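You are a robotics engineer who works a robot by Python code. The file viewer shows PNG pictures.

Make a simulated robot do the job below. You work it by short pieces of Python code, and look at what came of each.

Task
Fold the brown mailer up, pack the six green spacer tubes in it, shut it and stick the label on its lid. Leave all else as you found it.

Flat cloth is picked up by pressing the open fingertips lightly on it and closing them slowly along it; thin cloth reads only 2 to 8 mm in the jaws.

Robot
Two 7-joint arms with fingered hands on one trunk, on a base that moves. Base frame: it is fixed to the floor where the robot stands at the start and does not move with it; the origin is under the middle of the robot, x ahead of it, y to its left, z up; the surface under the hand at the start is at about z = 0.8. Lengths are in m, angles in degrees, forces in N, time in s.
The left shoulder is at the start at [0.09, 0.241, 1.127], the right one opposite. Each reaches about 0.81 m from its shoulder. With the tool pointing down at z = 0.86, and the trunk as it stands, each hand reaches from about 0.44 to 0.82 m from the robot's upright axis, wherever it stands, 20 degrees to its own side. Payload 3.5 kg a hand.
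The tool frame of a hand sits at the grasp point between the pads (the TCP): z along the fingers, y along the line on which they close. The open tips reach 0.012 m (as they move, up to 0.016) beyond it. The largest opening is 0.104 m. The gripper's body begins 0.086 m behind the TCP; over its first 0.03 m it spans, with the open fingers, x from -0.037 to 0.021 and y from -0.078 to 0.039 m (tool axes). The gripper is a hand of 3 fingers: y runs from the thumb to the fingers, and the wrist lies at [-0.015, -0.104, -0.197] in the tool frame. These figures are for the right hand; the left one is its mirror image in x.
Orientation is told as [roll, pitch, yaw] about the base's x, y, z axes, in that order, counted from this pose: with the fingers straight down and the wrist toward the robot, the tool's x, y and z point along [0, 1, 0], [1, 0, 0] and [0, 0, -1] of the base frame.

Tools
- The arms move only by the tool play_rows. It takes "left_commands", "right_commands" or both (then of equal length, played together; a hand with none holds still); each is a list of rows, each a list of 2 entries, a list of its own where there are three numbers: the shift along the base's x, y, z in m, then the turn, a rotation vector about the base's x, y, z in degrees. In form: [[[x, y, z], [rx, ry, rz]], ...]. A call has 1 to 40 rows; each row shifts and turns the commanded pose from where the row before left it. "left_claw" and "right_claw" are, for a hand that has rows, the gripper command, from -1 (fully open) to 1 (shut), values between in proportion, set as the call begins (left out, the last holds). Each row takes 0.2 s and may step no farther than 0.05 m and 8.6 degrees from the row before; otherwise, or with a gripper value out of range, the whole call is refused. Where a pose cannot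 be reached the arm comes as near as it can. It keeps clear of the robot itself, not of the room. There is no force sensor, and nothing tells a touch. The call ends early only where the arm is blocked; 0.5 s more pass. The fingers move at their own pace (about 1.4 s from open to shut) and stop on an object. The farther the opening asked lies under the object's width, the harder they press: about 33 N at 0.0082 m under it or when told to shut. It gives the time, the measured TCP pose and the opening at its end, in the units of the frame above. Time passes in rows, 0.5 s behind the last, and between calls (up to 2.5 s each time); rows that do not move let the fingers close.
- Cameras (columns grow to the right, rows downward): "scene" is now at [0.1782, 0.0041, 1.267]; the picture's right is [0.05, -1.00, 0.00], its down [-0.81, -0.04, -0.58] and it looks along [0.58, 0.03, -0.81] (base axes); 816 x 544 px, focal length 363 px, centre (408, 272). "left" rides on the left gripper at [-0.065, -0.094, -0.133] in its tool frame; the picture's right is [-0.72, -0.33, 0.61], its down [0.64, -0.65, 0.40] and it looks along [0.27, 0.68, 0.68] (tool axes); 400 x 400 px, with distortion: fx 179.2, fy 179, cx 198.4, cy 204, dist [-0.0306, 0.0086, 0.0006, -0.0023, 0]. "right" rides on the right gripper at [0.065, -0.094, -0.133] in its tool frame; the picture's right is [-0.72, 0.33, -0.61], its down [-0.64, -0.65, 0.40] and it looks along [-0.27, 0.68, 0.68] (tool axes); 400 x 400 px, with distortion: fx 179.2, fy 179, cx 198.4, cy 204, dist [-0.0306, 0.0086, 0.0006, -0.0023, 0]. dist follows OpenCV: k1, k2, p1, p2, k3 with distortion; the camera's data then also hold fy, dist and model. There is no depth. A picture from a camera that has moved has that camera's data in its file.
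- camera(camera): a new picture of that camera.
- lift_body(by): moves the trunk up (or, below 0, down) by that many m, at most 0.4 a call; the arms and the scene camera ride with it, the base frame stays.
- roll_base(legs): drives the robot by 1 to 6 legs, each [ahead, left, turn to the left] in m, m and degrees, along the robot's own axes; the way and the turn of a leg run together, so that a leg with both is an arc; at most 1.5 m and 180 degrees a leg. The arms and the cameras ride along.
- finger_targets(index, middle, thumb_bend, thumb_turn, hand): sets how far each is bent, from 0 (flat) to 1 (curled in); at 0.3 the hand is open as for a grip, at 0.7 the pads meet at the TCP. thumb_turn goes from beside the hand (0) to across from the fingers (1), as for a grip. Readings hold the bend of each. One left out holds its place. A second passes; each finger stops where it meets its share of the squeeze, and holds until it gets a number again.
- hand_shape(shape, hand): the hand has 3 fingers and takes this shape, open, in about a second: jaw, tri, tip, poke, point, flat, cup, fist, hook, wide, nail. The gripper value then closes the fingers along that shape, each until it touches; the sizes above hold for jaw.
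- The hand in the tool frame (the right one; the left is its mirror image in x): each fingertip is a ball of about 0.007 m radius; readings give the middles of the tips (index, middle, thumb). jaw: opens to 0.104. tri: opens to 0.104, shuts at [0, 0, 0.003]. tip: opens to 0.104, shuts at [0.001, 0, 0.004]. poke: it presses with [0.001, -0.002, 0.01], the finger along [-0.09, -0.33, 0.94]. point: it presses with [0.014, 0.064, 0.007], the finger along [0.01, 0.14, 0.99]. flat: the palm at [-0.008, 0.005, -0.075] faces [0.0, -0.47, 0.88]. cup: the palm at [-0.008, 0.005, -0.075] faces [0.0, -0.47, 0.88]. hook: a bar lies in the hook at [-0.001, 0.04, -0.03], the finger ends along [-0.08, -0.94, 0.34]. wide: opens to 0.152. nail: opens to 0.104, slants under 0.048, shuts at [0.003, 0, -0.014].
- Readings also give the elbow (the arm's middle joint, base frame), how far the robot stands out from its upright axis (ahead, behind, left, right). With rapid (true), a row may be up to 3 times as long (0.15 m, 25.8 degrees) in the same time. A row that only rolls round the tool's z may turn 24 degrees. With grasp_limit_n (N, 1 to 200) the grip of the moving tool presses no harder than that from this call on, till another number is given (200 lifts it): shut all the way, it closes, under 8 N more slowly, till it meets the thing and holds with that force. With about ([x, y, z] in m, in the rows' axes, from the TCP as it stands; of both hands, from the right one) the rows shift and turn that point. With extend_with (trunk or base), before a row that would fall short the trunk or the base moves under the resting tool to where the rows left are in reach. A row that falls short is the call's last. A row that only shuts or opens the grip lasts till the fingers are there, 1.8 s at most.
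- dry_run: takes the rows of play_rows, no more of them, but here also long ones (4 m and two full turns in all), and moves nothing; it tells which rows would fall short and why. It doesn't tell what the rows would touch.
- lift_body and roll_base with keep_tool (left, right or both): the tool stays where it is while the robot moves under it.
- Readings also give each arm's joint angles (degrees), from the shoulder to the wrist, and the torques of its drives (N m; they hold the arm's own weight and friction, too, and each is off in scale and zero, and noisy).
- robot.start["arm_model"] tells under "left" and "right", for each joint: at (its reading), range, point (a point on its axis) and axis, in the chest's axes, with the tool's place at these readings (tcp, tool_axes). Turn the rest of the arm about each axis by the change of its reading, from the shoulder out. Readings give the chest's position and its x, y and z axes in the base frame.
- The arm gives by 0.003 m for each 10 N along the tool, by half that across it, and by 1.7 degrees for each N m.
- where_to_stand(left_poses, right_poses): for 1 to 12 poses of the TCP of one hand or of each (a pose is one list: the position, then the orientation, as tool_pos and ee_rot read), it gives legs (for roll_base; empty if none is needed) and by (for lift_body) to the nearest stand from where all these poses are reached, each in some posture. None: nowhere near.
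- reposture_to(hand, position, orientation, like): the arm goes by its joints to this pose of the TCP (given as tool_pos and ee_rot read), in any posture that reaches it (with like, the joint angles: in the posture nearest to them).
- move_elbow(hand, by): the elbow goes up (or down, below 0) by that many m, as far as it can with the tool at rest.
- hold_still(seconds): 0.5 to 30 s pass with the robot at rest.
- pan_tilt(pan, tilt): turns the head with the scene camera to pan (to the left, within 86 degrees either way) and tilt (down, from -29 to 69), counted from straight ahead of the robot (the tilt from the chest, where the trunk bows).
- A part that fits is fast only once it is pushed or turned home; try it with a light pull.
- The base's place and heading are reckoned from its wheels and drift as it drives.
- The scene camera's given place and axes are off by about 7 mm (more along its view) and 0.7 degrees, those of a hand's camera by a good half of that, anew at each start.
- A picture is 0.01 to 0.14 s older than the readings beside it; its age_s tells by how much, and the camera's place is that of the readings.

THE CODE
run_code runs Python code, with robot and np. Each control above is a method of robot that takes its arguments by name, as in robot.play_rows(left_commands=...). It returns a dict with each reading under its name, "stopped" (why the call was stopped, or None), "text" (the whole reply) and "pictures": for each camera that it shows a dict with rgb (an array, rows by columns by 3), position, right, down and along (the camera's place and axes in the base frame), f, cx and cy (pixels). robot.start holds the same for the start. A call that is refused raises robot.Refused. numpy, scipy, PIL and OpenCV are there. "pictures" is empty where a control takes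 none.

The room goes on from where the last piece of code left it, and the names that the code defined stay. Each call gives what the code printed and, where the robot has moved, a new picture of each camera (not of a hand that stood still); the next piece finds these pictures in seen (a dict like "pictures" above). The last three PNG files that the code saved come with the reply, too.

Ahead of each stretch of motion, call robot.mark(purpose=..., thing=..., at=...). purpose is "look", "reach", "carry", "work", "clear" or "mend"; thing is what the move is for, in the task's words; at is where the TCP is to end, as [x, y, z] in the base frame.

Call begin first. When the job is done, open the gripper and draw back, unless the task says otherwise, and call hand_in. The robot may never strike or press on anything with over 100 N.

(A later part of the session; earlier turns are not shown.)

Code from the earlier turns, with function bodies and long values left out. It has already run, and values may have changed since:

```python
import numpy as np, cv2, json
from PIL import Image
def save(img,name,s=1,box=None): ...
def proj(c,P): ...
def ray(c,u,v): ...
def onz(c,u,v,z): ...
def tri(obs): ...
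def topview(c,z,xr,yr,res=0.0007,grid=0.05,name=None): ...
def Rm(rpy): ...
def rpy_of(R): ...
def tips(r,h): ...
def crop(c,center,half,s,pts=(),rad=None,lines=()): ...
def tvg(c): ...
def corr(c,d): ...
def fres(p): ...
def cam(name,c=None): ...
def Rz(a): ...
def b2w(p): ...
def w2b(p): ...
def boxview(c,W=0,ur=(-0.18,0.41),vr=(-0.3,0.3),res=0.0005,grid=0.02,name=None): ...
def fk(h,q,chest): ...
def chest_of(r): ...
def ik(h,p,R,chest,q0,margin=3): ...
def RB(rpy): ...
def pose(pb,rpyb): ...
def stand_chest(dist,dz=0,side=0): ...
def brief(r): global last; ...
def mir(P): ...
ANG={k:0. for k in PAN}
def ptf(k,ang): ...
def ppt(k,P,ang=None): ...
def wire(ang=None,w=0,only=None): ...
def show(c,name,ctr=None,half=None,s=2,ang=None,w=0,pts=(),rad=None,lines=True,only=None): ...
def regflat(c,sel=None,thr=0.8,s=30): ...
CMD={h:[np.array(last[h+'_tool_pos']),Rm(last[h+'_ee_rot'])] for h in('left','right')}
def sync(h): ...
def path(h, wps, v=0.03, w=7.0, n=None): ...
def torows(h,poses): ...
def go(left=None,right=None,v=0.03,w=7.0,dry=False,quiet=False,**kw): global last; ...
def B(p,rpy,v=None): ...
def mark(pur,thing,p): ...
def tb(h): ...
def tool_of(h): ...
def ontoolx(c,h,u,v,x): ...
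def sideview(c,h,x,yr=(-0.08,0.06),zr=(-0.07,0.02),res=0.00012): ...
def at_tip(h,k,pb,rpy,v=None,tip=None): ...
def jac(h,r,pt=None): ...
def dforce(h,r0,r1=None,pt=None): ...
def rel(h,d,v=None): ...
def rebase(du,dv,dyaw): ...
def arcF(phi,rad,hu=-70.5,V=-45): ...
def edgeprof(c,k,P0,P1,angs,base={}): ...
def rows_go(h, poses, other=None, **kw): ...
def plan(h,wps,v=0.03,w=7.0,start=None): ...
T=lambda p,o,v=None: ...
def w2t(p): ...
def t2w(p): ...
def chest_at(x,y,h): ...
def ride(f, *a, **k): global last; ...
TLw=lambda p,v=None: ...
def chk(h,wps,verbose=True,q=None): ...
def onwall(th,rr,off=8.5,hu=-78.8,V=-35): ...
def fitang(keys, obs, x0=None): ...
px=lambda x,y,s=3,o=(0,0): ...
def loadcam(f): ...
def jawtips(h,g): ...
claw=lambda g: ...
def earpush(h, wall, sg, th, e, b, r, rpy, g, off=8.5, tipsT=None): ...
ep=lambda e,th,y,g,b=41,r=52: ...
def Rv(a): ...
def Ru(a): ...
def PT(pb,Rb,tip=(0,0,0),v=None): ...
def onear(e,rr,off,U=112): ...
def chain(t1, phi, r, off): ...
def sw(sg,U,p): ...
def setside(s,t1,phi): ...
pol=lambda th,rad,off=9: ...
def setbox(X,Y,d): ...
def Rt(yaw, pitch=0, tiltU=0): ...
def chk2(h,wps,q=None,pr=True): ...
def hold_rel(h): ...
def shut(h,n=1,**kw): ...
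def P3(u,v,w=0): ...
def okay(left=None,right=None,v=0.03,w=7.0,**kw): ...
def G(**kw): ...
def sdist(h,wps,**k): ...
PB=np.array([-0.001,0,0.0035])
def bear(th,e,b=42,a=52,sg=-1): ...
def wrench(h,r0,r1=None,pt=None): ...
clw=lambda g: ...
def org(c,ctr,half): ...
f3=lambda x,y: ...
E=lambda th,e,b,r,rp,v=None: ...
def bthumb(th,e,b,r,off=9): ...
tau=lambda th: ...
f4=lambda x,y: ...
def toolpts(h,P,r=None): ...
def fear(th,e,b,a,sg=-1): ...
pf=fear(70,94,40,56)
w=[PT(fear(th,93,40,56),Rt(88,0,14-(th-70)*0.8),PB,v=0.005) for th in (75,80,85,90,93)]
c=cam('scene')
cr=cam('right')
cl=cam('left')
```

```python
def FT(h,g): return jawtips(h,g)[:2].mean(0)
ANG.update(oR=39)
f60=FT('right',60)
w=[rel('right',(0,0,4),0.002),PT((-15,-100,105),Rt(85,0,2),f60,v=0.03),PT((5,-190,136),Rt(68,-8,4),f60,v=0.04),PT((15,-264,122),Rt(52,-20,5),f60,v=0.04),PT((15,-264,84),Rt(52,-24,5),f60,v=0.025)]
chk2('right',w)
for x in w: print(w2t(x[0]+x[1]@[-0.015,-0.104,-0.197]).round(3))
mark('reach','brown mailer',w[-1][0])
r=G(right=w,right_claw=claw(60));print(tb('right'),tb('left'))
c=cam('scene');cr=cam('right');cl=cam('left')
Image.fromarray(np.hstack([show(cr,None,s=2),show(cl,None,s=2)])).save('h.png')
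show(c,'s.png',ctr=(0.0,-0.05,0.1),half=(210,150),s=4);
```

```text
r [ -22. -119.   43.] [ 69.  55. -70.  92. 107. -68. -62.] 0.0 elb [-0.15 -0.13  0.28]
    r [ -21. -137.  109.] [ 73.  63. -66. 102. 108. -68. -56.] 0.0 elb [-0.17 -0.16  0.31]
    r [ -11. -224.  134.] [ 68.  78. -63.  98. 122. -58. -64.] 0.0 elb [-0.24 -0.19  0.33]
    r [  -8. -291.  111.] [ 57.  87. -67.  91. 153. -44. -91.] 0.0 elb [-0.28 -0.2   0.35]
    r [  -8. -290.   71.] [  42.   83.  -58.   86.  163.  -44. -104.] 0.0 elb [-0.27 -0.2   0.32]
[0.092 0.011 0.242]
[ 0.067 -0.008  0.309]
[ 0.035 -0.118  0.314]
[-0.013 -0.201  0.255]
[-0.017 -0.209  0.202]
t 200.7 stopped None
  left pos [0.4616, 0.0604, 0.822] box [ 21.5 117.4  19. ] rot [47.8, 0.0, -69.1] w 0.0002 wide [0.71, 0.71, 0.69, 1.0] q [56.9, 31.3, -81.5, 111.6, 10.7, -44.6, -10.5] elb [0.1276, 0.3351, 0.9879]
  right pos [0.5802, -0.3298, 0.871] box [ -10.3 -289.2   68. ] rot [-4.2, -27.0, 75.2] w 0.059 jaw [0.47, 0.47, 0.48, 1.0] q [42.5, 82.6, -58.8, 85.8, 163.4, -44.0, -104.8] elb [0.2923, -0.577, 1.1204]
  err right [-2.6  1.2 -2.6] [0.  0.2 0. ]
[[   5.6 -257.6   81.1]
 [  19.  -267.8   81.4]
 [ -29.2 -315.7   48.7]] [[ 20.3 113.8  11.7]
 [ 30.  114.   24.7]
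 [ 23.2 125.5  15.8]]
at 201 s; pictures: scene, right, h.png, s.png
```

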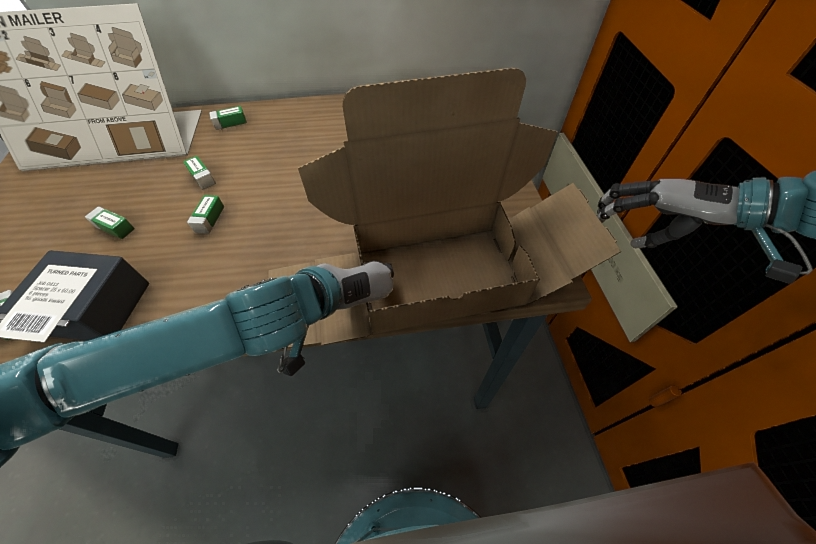

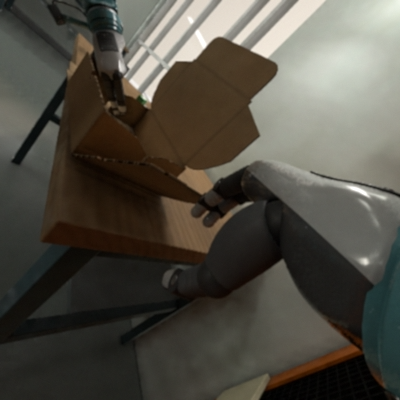

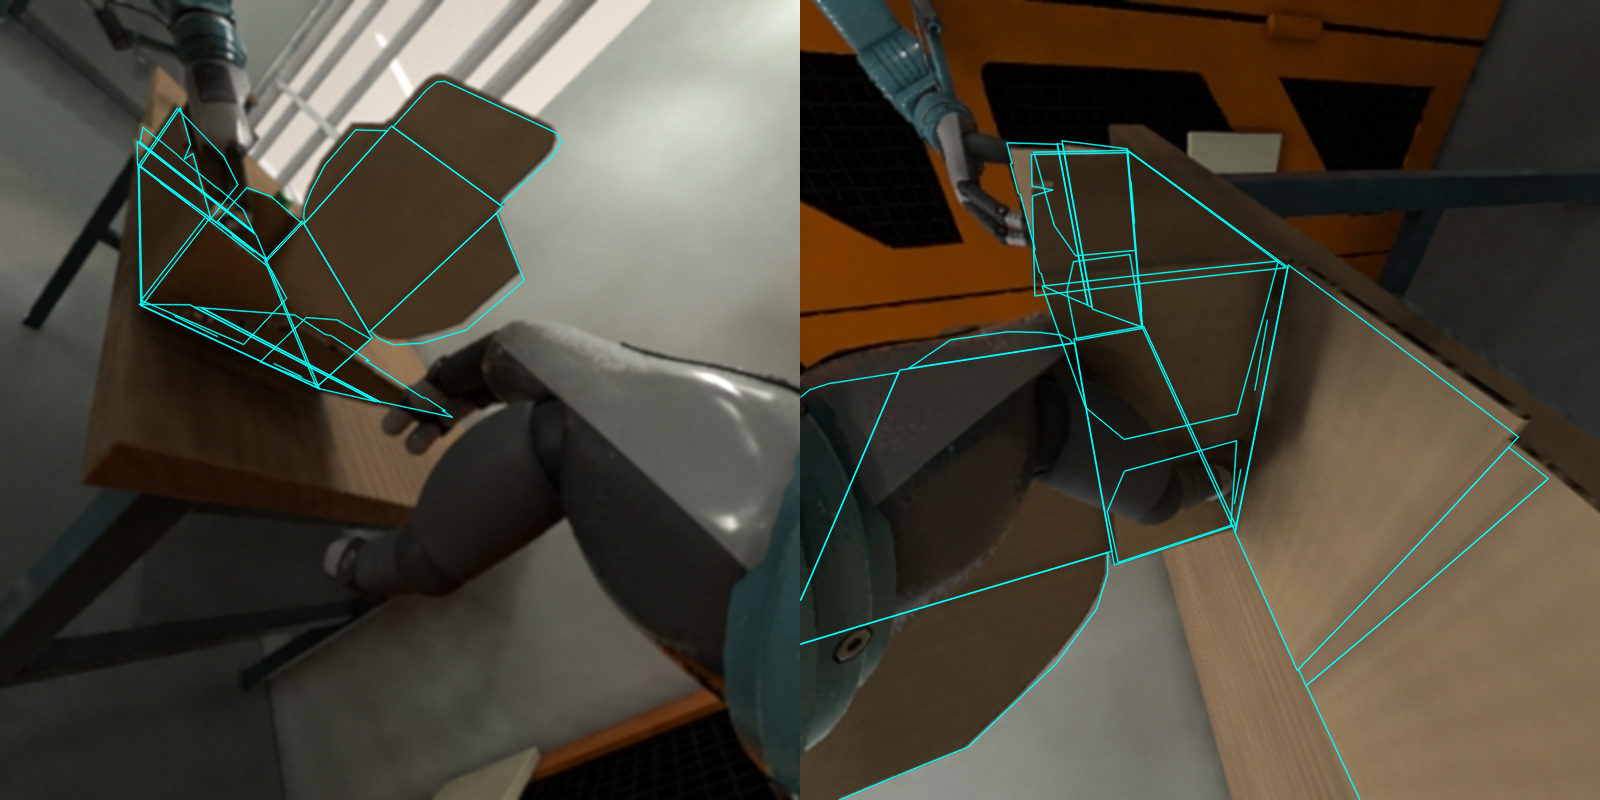

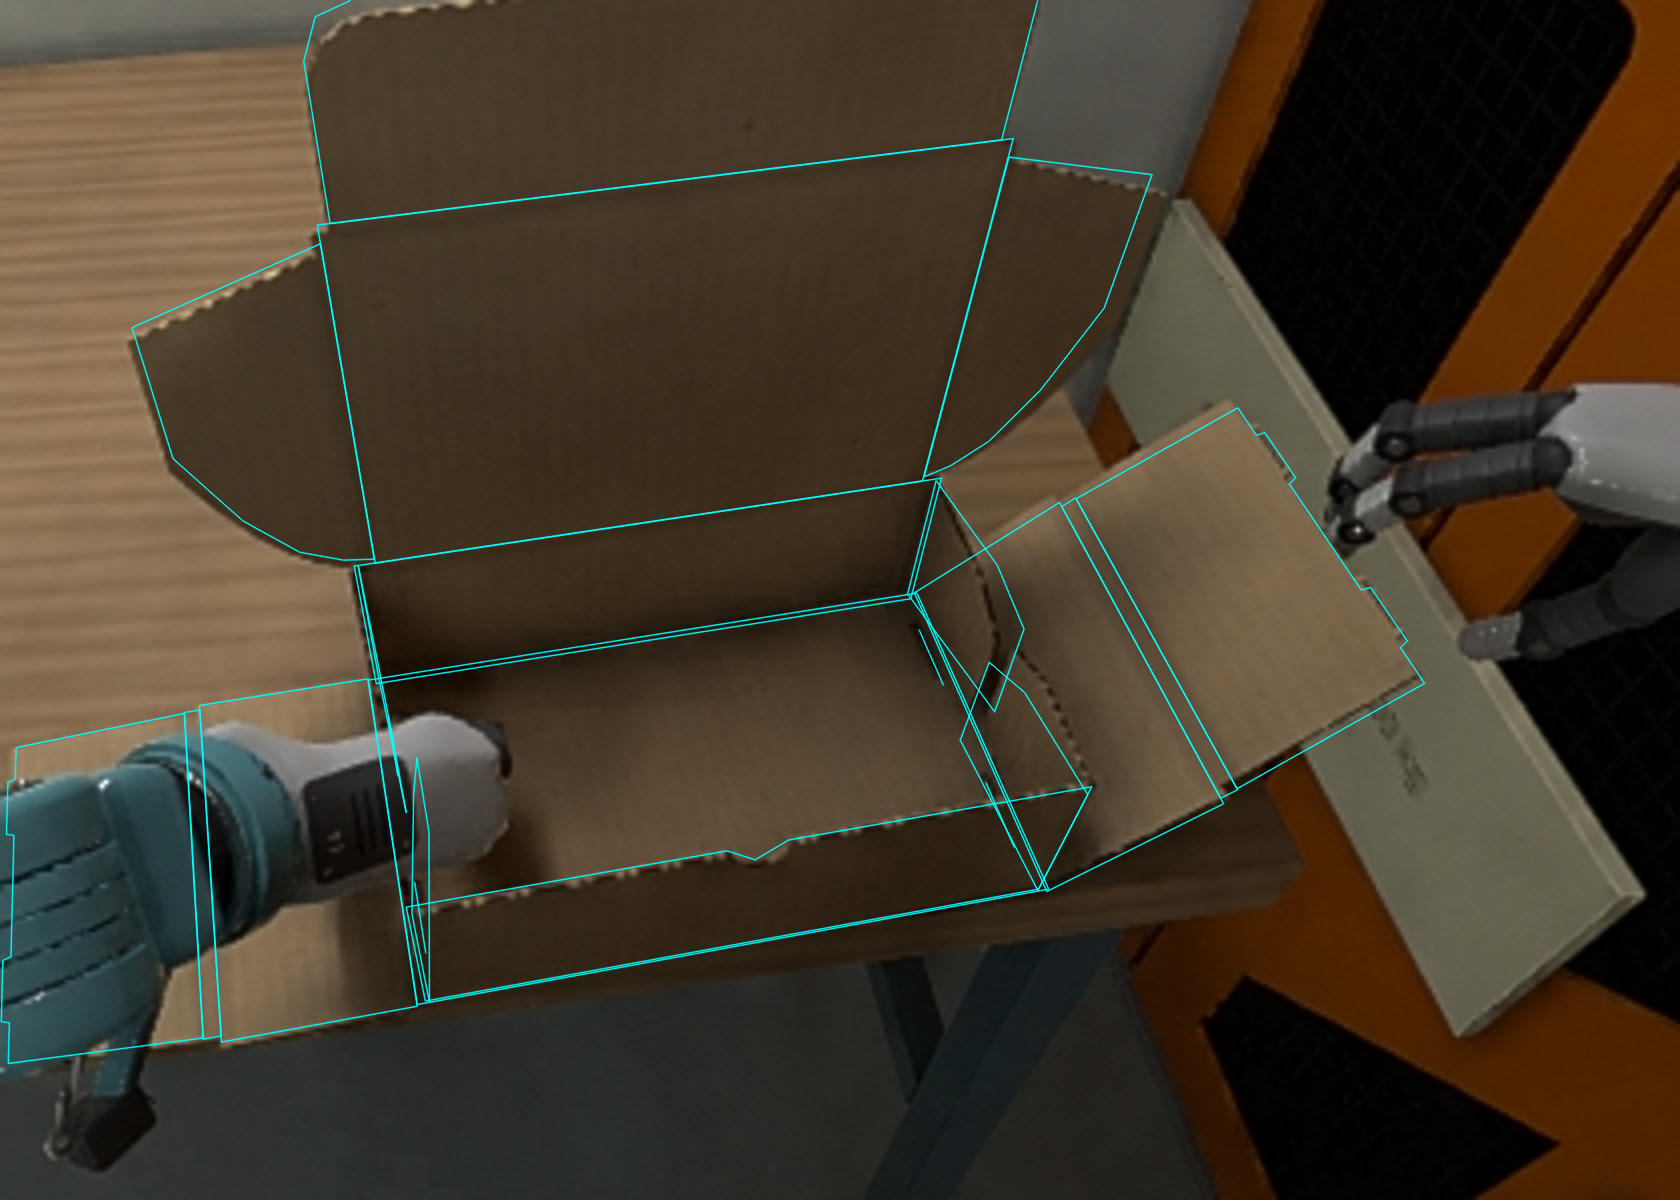

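```python
ANG.update(B=89.5,dR=-3,eBR=89,eFR=87)
w=[PT(sw(-1,15,pol(th,rad)),Rt(yw,-25,6),f60,v=0.02) for th,rad,yw in[(42,140,54),(52,138,60),(62,137,67),(72,136,74),(82,135,80),(88,135,84)]]
mark('work','brown mailer',b2w(np.array([15,-122,38])/1000))
r=G(right=w,quiet=True)
w=[PT(sw(-1,15,chain(90,ph,rr,9)),Rt(86,-25,8),f60,v=0.01) for ph,rr in[(8,55),(20,53),(32,52),(44,52)]]
r=G(right=w,left=[rel('left',(0,0,-4),0.002),rel('left',(0,0,-4.1),0.00003)]);print(tb('right'),tb('left'))
setside('R',90,42)
c=cam('scene');cr=cam('right');cl=cam('left')
Image.fromarray(np.hstack([show(cr,None,s=2),show(cl,None,s=2)])).save('h.png')
show(c,'s.png',ctr=(0.0,-0.02,0.1),half=(190,150),s=4);
```

```text
t 204.2 stopped None
  left pos [0.4611, 0.0592, 0.8212] box [ 20.6 116.5  18.2] rot [47.6, -0.2, -69.1] w 0.0002 wide [0.71, 0.71, 0.69, 1.0] q [56.5, 31.1, -81.5, 111.0, 10.6, -44.0, -10.4] elb [0.1294, 0.3329, 0.9874]
  right pos [0.54, -0.1727, 0.9116] box [   9.6 -128.3  108.6] rot [-8.6, -25.4, 110.8] w 0.0597 jaw [0.46, 0.47, 0.48, 1.0] q [61.3, 61.7, -60.1, 86.3, 135.6, -63.1, -90.3] elb [0.3642, -0.5038, 1.0805]
  err left [ 2.1 -3.9  8.7] [ 0.  -0.6 -0.5]
  err right [-2.2  0.1 -0.2] [ 0.   0.2 -0.2]
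[[   4.8  -90.6  120. ]
 [  21.9  -93.9  122.6]
 [   9.8 -161.4   90.3]] [[ 19.4 112.8  10.9]
 [ 31.8 114.1  25.4]
 [ 23.  124.6  18.1]]
at 204 s; pictures: scene, right, h.png, s.png
```

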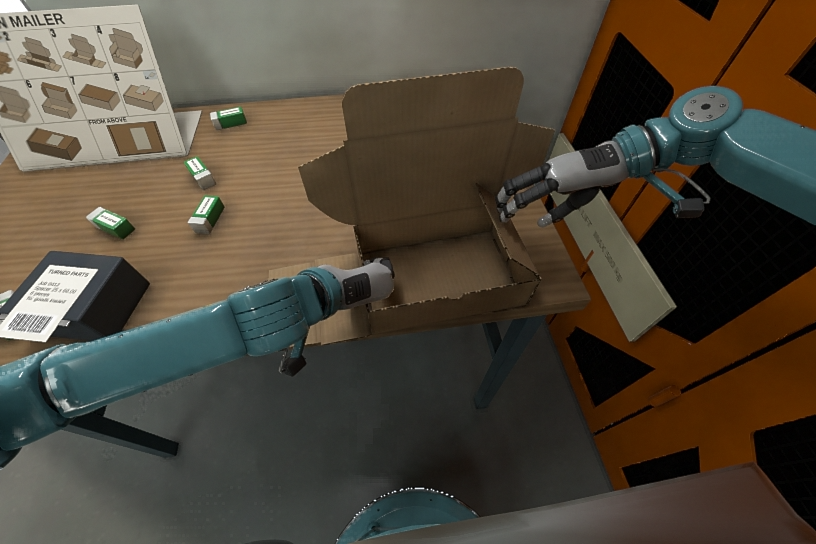

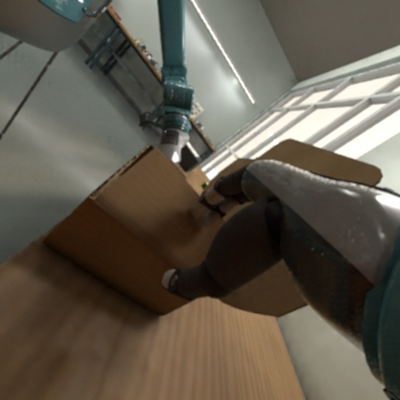

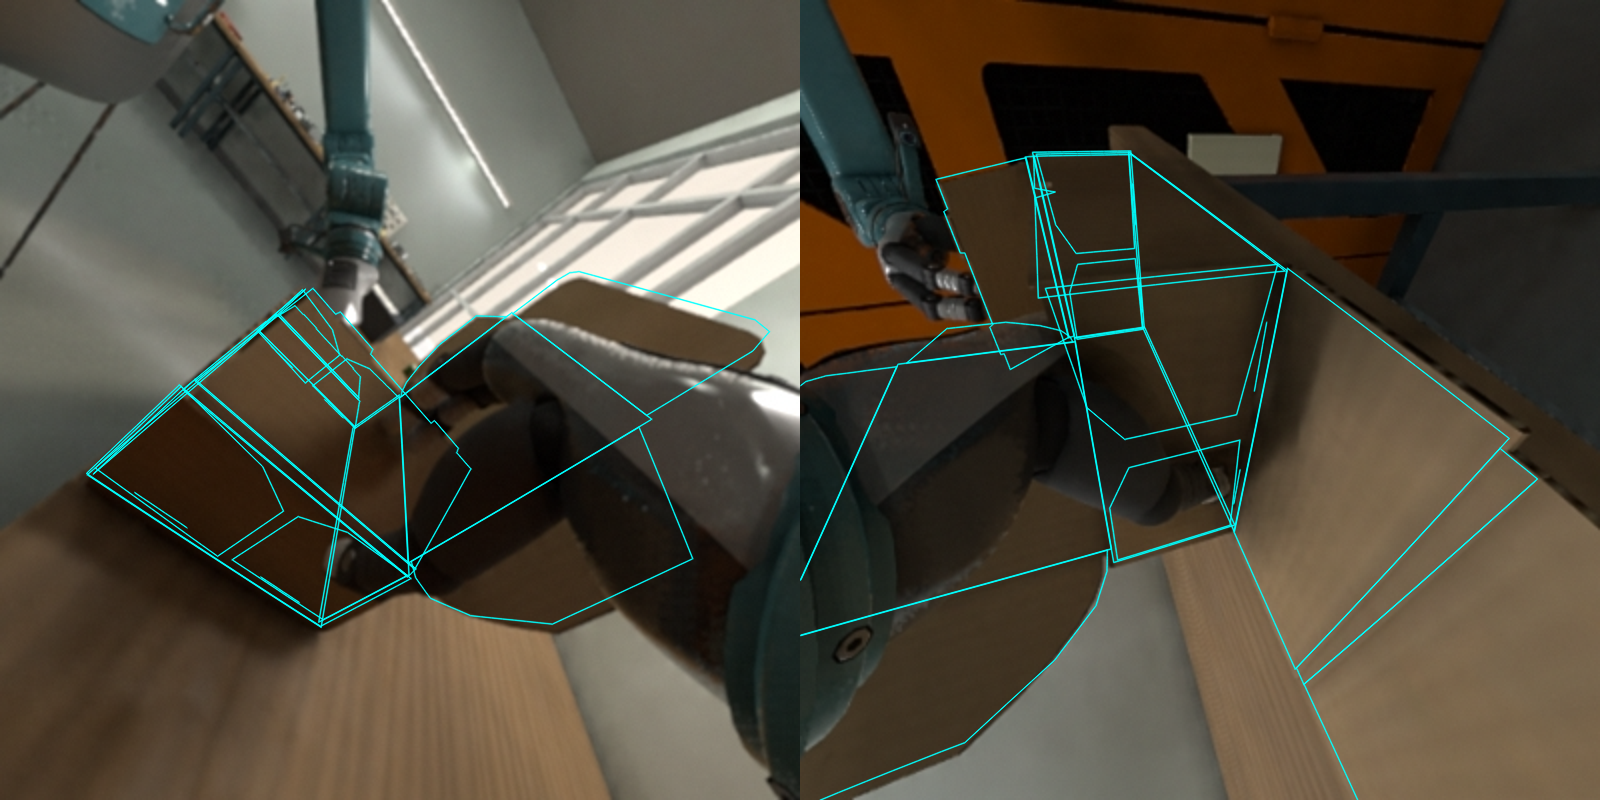

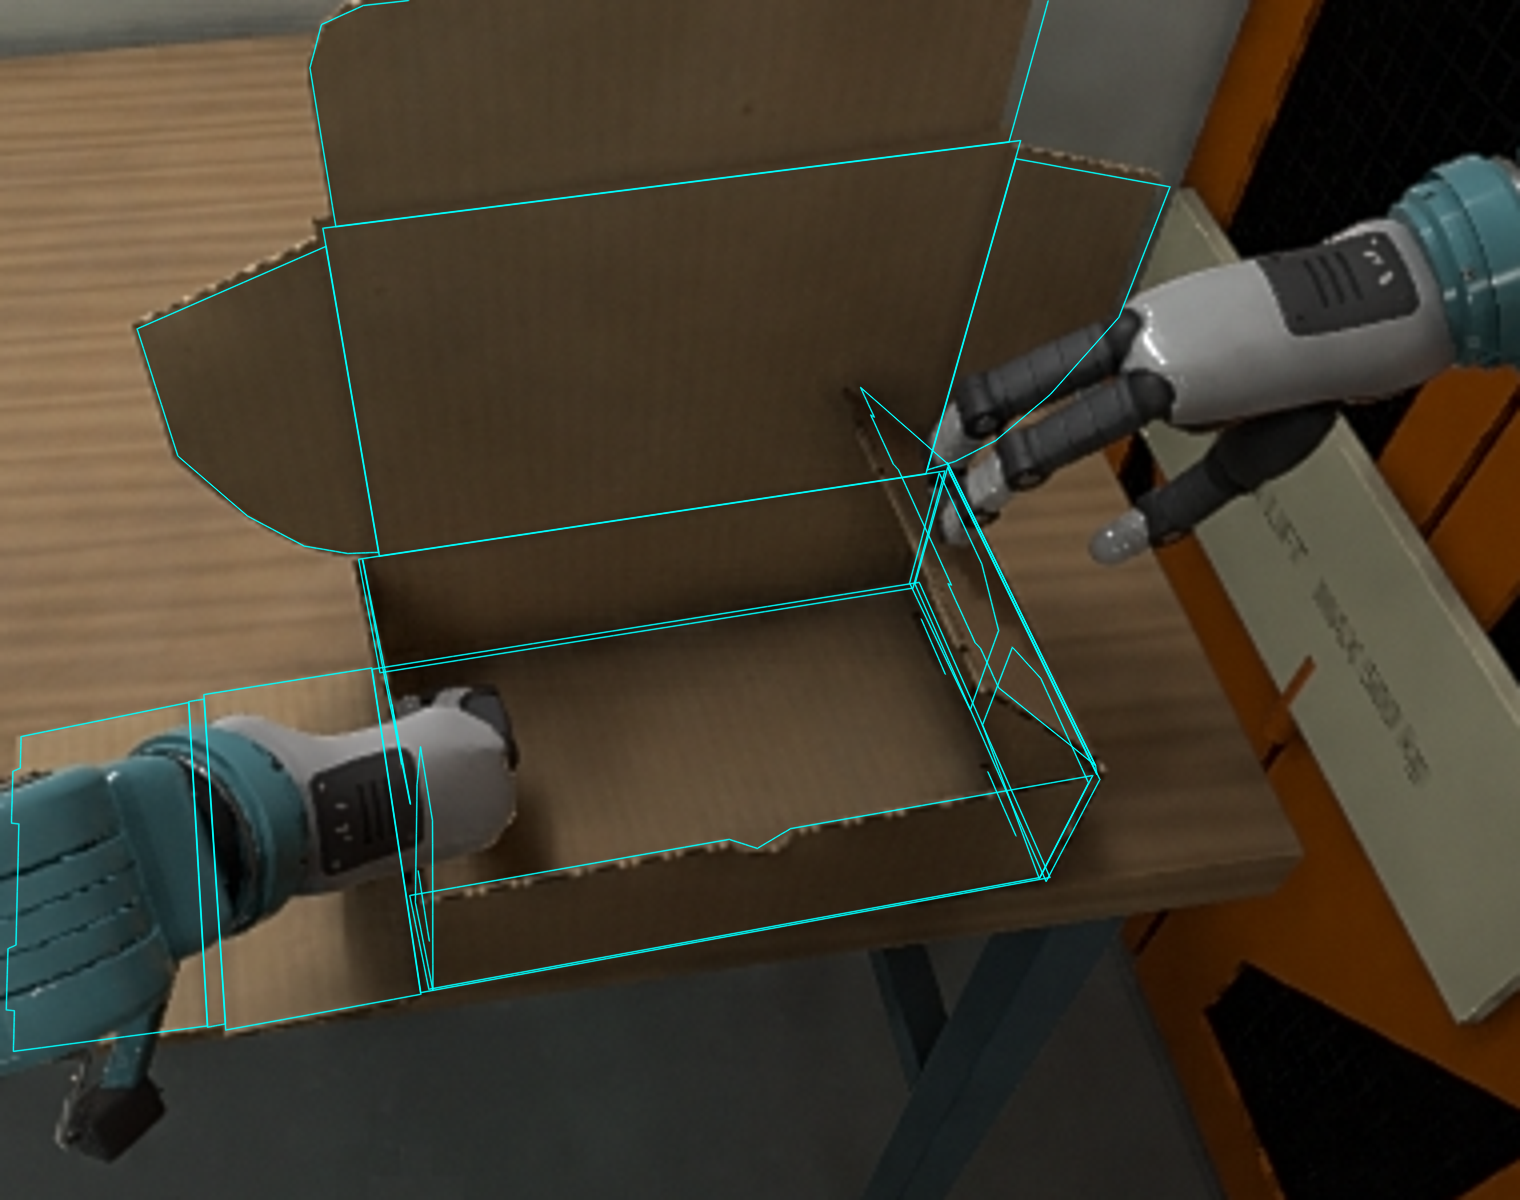

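```python
def rollpose(h,U,f,t,tilt=4,v=None):
    sg=-1 if h=='right' else 1;f=np.array(f,float);t=np.array(t,float);d=t-f
    g=np.linalg.norm(d)-14;pitch=np.degrees(np.arctan2(d[1],d[0]))
    return PT(sw(sg,U,(f+t)/2),Rt(-89*sg,pitch,tilt),np.array([0.001*sg,0,0.0035]),v=v),g
w=[PT(sw(-1,14,chain(90,ph,rr,9)),Rt(88,-25,5),f60,v=0.011) for ph,rr in[(60,50),(76,48),(92,46)]]
r=G(right=w,quiet=True)
p1,g1=rollpose('right',14,chain(90,108,45,9),(12,52),v=0.01);p2,g2=rollpose('right',14,chain(90,123,44,9),(14,50),v=0.01);print(g1,g2)
r=G(right=[p1,p2],right_claw=claw(g2));print(tb('right'),tb('left'))
setside('R',88,124)
c=cam('scene');cr=cam('right');cl=cam('left')
Image.fromarray(np.hstack([show(cr,None,s=2),show(cl,None,s=2)])).save('h.png')
show(c,'s.png',ctr=(0.0,-0.06,0.05),half=(130,100),s=6);
```

```text
51.47908994809602 48.16451242213147
t 206.7 stopped None
  left pos [0.461, 0.0588, 0.8229] box [ 20.4 116.1  19.9] rot [47.9, -0.3, -69.1] w 0.0002 wide [0.7, 0.71, 0.69, 1.0] q [56.7, 31.3, -81.3, 111.6, 10.5, -44.4, -10.4] elb [0.1281, 0.335, 0.9843]
  right pos [0.5351, -0.1529, 0.8607] box [  12.2 -108.    57.7] rot [-4.1, -7.9, 110.7] w 0.0487 jaw [0.51, 0.51, 0.52, 1.0] q [70.4, 55.9, -72.1, 89.4, 115.4, -60.7, -73.2] elb [0.3911, -0.4761, 1.0815]
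  err right [-0.5  1.1  0.1] [ 0.2 -0.  -0.2]
[[   7.   -75.6   57.2]
 [  24.   -76.2   59.6]
 [  11.7 -138.    50.3]] [[ 19.2 112.5  12.6]
 [ 28.2 113.3  24.1]
 [ 22.  123.4  18.3]]
at 207 s; pictures: scene, right, h.png, s.png
```

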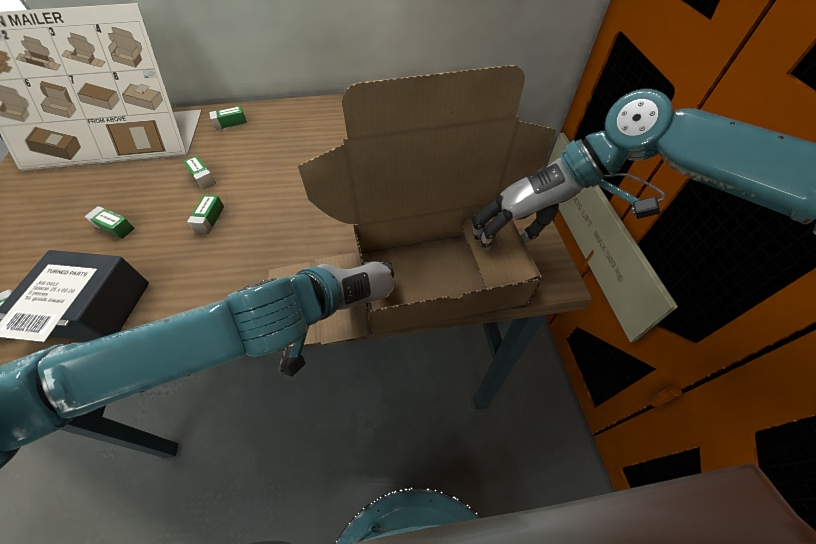

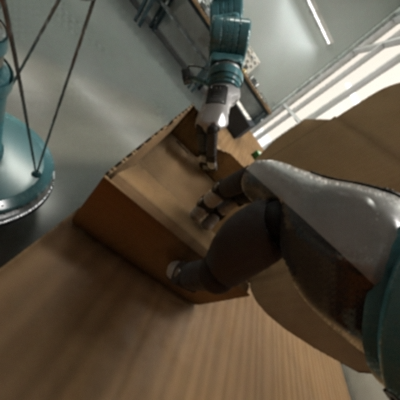

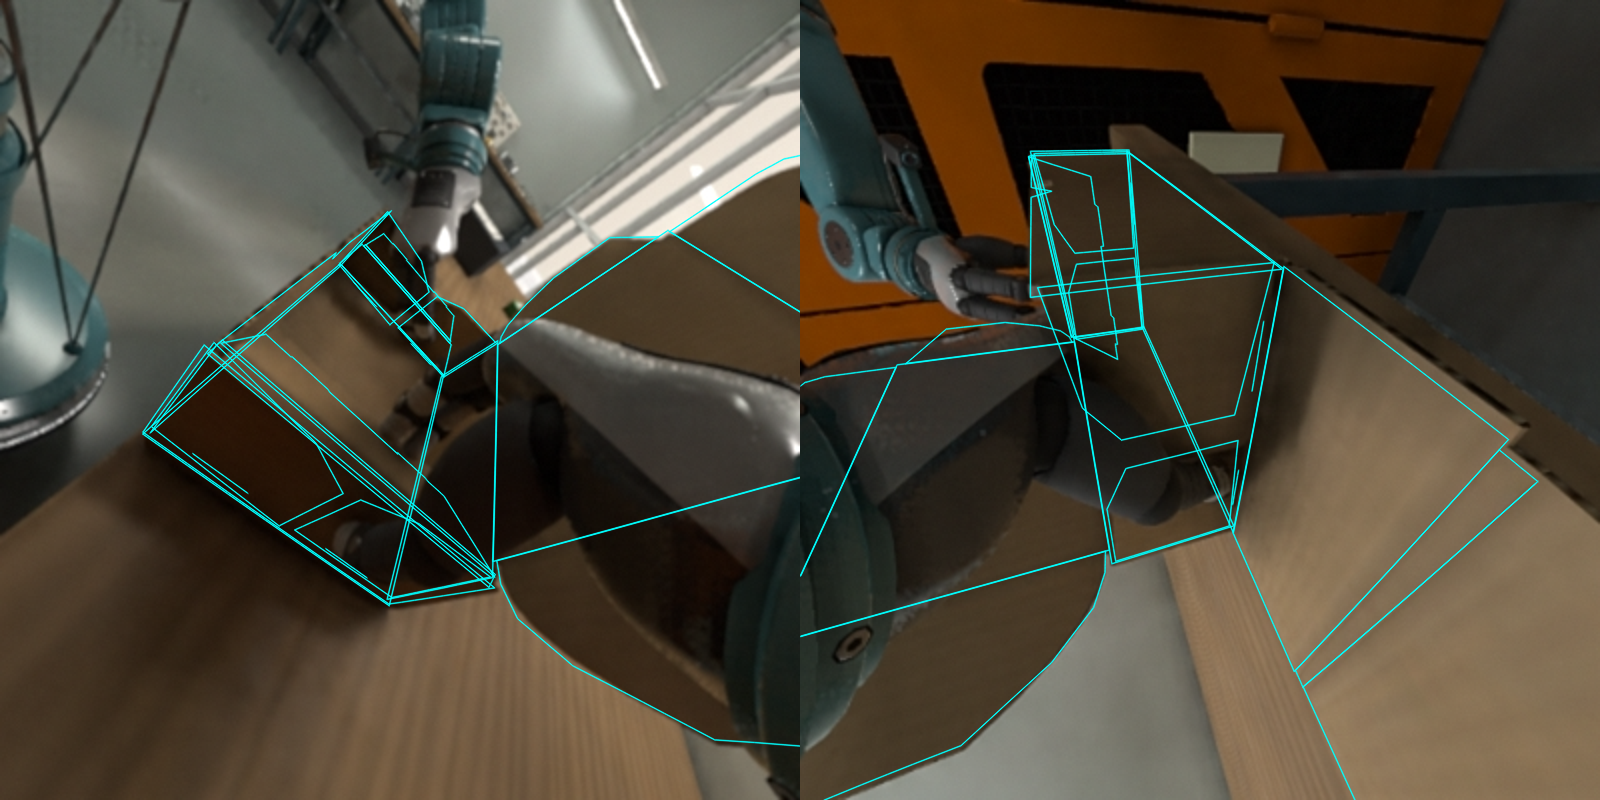

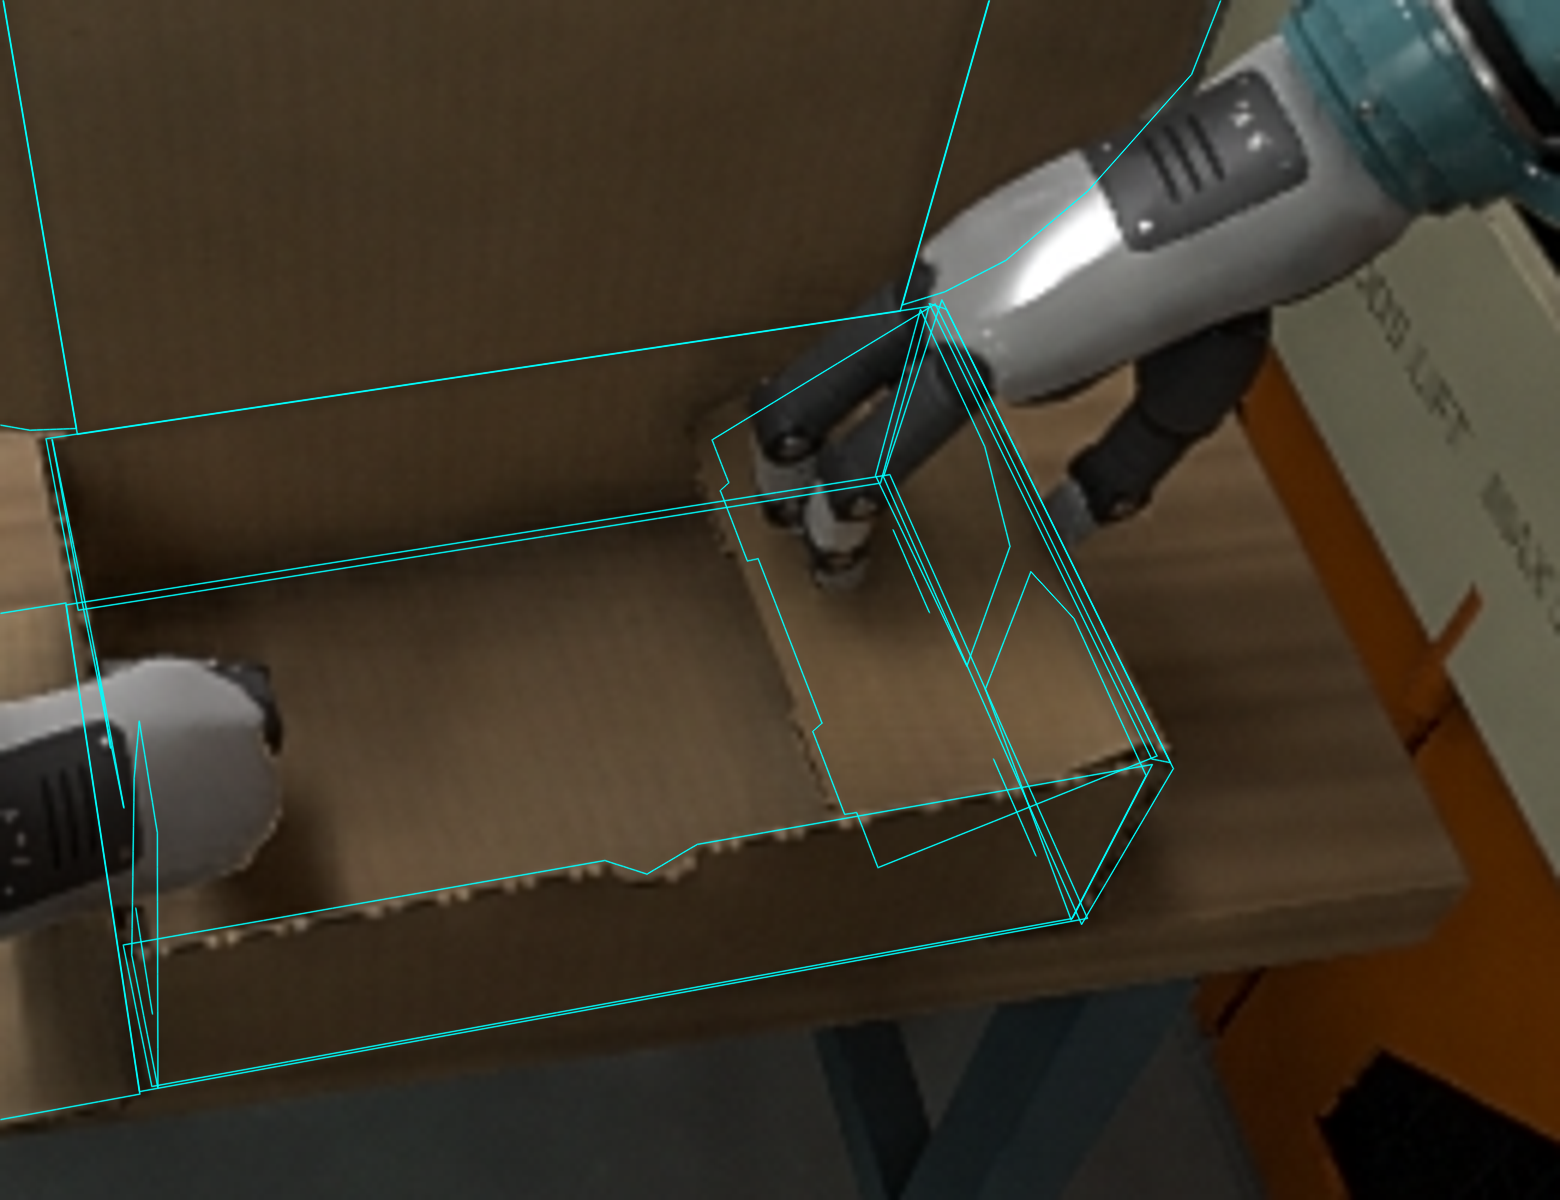

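```python
p3,g3=rollpose('right',12,chain(90,149,43,9),(13,41),tilt=3,v=0.008);print(g3)
r=G(right=[p3],right_claw=claw(g3),grasp_limit_n=200,quiet=True);print(tb('right'))
p4,_=rollpose('right',11,(-15.6,35),(9,35),tilt=2,v=0.005)
r=G(right=[p4],right_claw=1);print(tb('right'),tb('left'))
setside('R',90,180)
c=cam('scene');cr=cam('right');cl=cam('left')
Image.fromarray(np.hstack([show(cr,None,s=2,lines=False),show(cl,None,s=2,lines=False)])).save('h.png')
a=show(c,None,ctr=(0.0,-0.11,0.04),half=(60,70),s=7,lines=False);b=show(c,None,ctr=(0.0,-0.11,0.04),half=(60,70),s=7)
Image.fromarray(np.hstack([a,b])).save('s.png')
```

```text
35.2213056509663
[[   3.6  -84.1   39.7]
 [  21.2  -82.5   40.9]
 [   8.7 -135.9   42.1]]
t 208.8 stopped None
  left pos [0.4611, 0.0588, 0.8228] box [ 20.5 116.1  19.8] rot [47.9, -0.3, -69.1] w 0.0002 wide [0.7, 0.71, 0.69, 1.0] q [56.7, 31.3, -81.3, 111.6, 10.5, -44.4, -10.4] elb [0.1281, 0.335, 0.9843]
  right pos [0.537, -0.1658, 0.8406] box [   9.3 -120.7   37.6] rot [-2.2, 0.1, 110.2] w 0.03 jaw [0.57, 0.57, 0.61, 1.0] q [72.4, 54.4, -75.4, 89.1, 107.8, -62.5, -67.4] elb [0.3953, -0.4678, 1.0843]
  err right [-0.6  1.4 -0.9] [-0.1 -0.2 -0.2]
[[   4.6  -98.    33.1]
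 [  20.4  -97.1   34. ]
 [   7.8 -137.7   35.2]] [[ 19.3 112.5  12.5]
 [ 28.3 113.2  24. ]
 [ 22.1 123.4  18.2]]
at 209 s; pictures: scene, right, h.png, s.png
```

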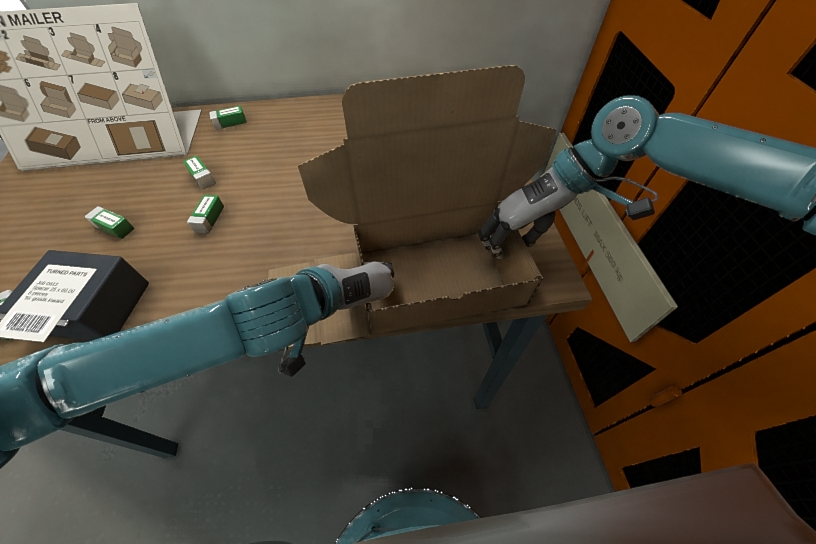

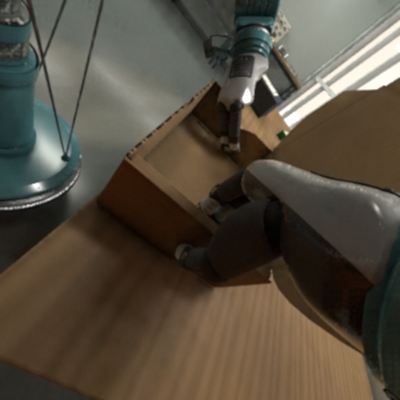

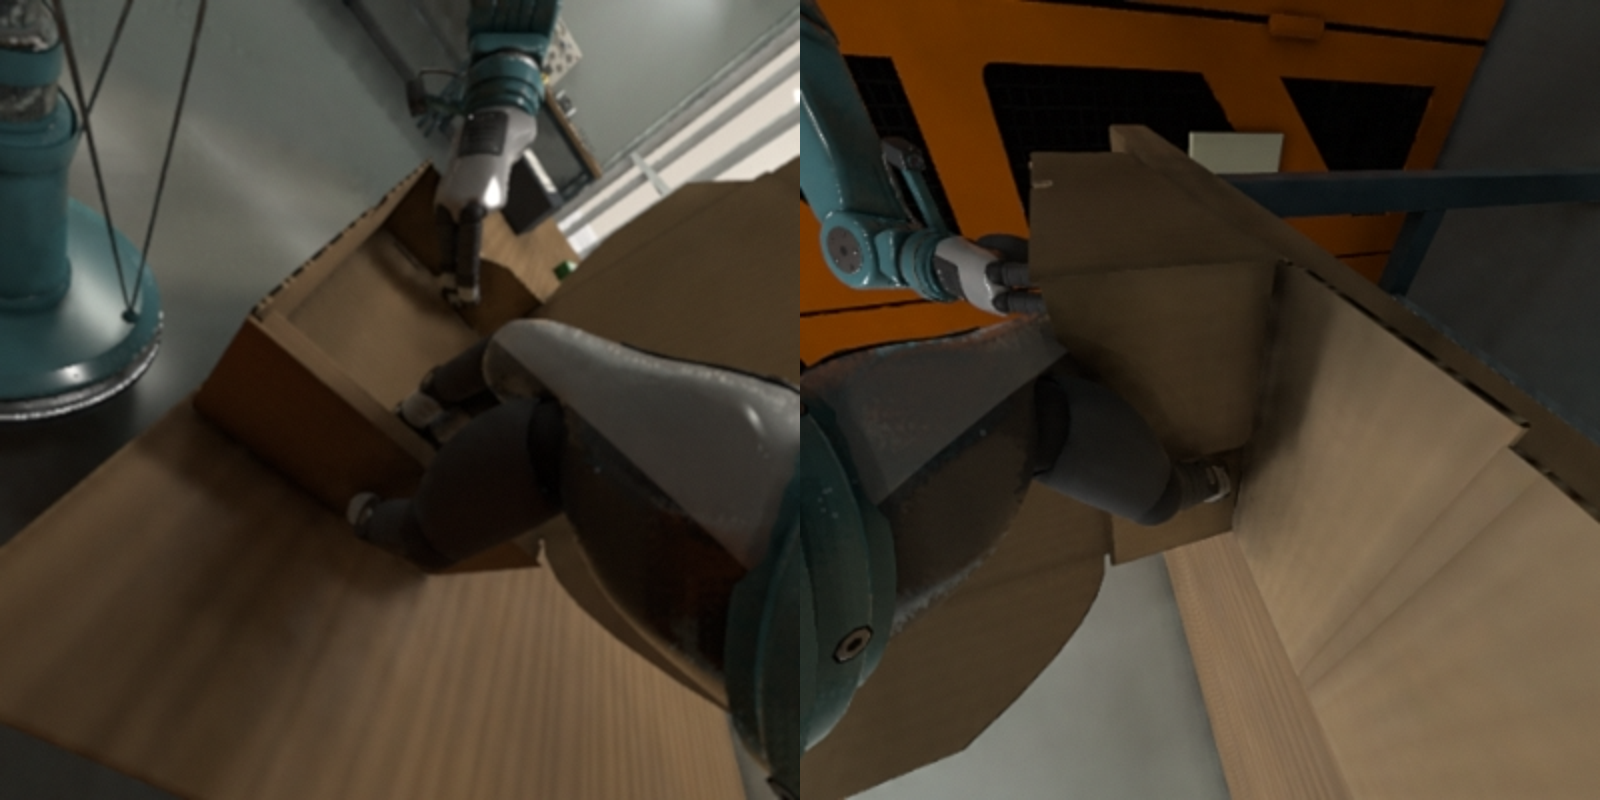

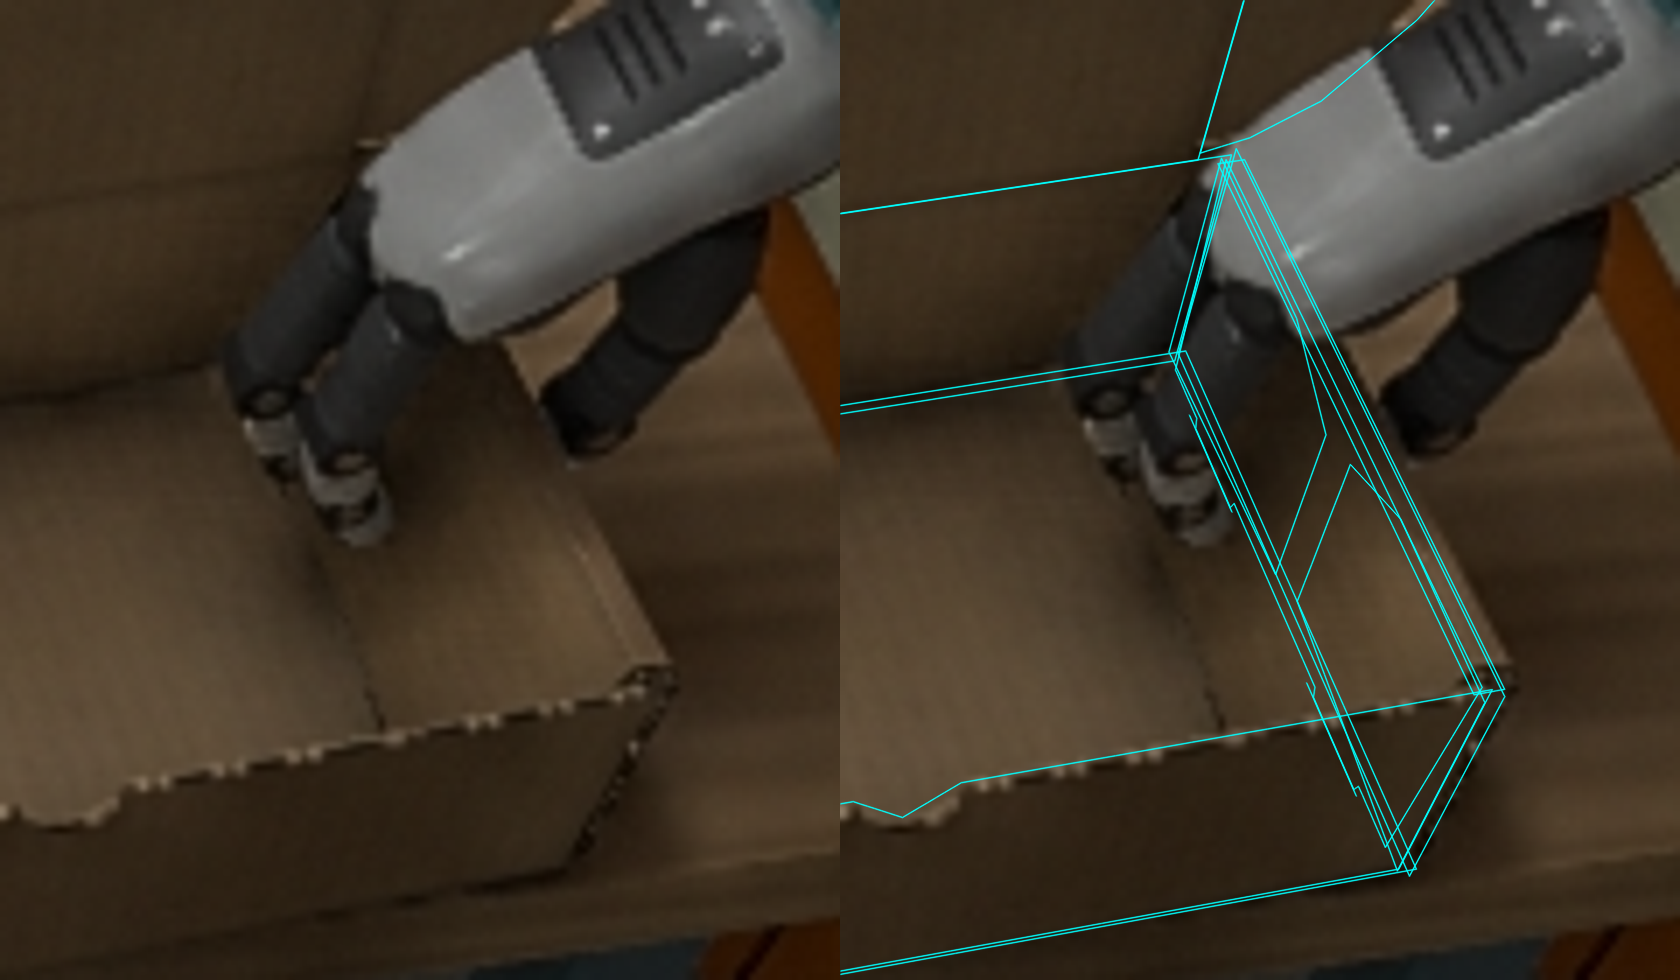

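```python
x=robot.camera(camera='right');print({k:x[k] for k in x if k.startswith('right_') or k=='t'})
c=cam('scene');cr=cam('right')
a=show(c,None,ctr=(-0.03,-0.11,0.04),half=(45,55),s=9,lines=False)
b=show(cr,None,ctr=(-0.06,-0.12,0.05),half=(55,55),s=9,lines=False)
gam=lambda im,g=0.6: (255*(im/255.)**g).astype(np.uint8)
Image.fromarray(gam(np.hstack([a,b]))).save('s.png')
```

```text
{}
at 210 s; pictures: s.png
```

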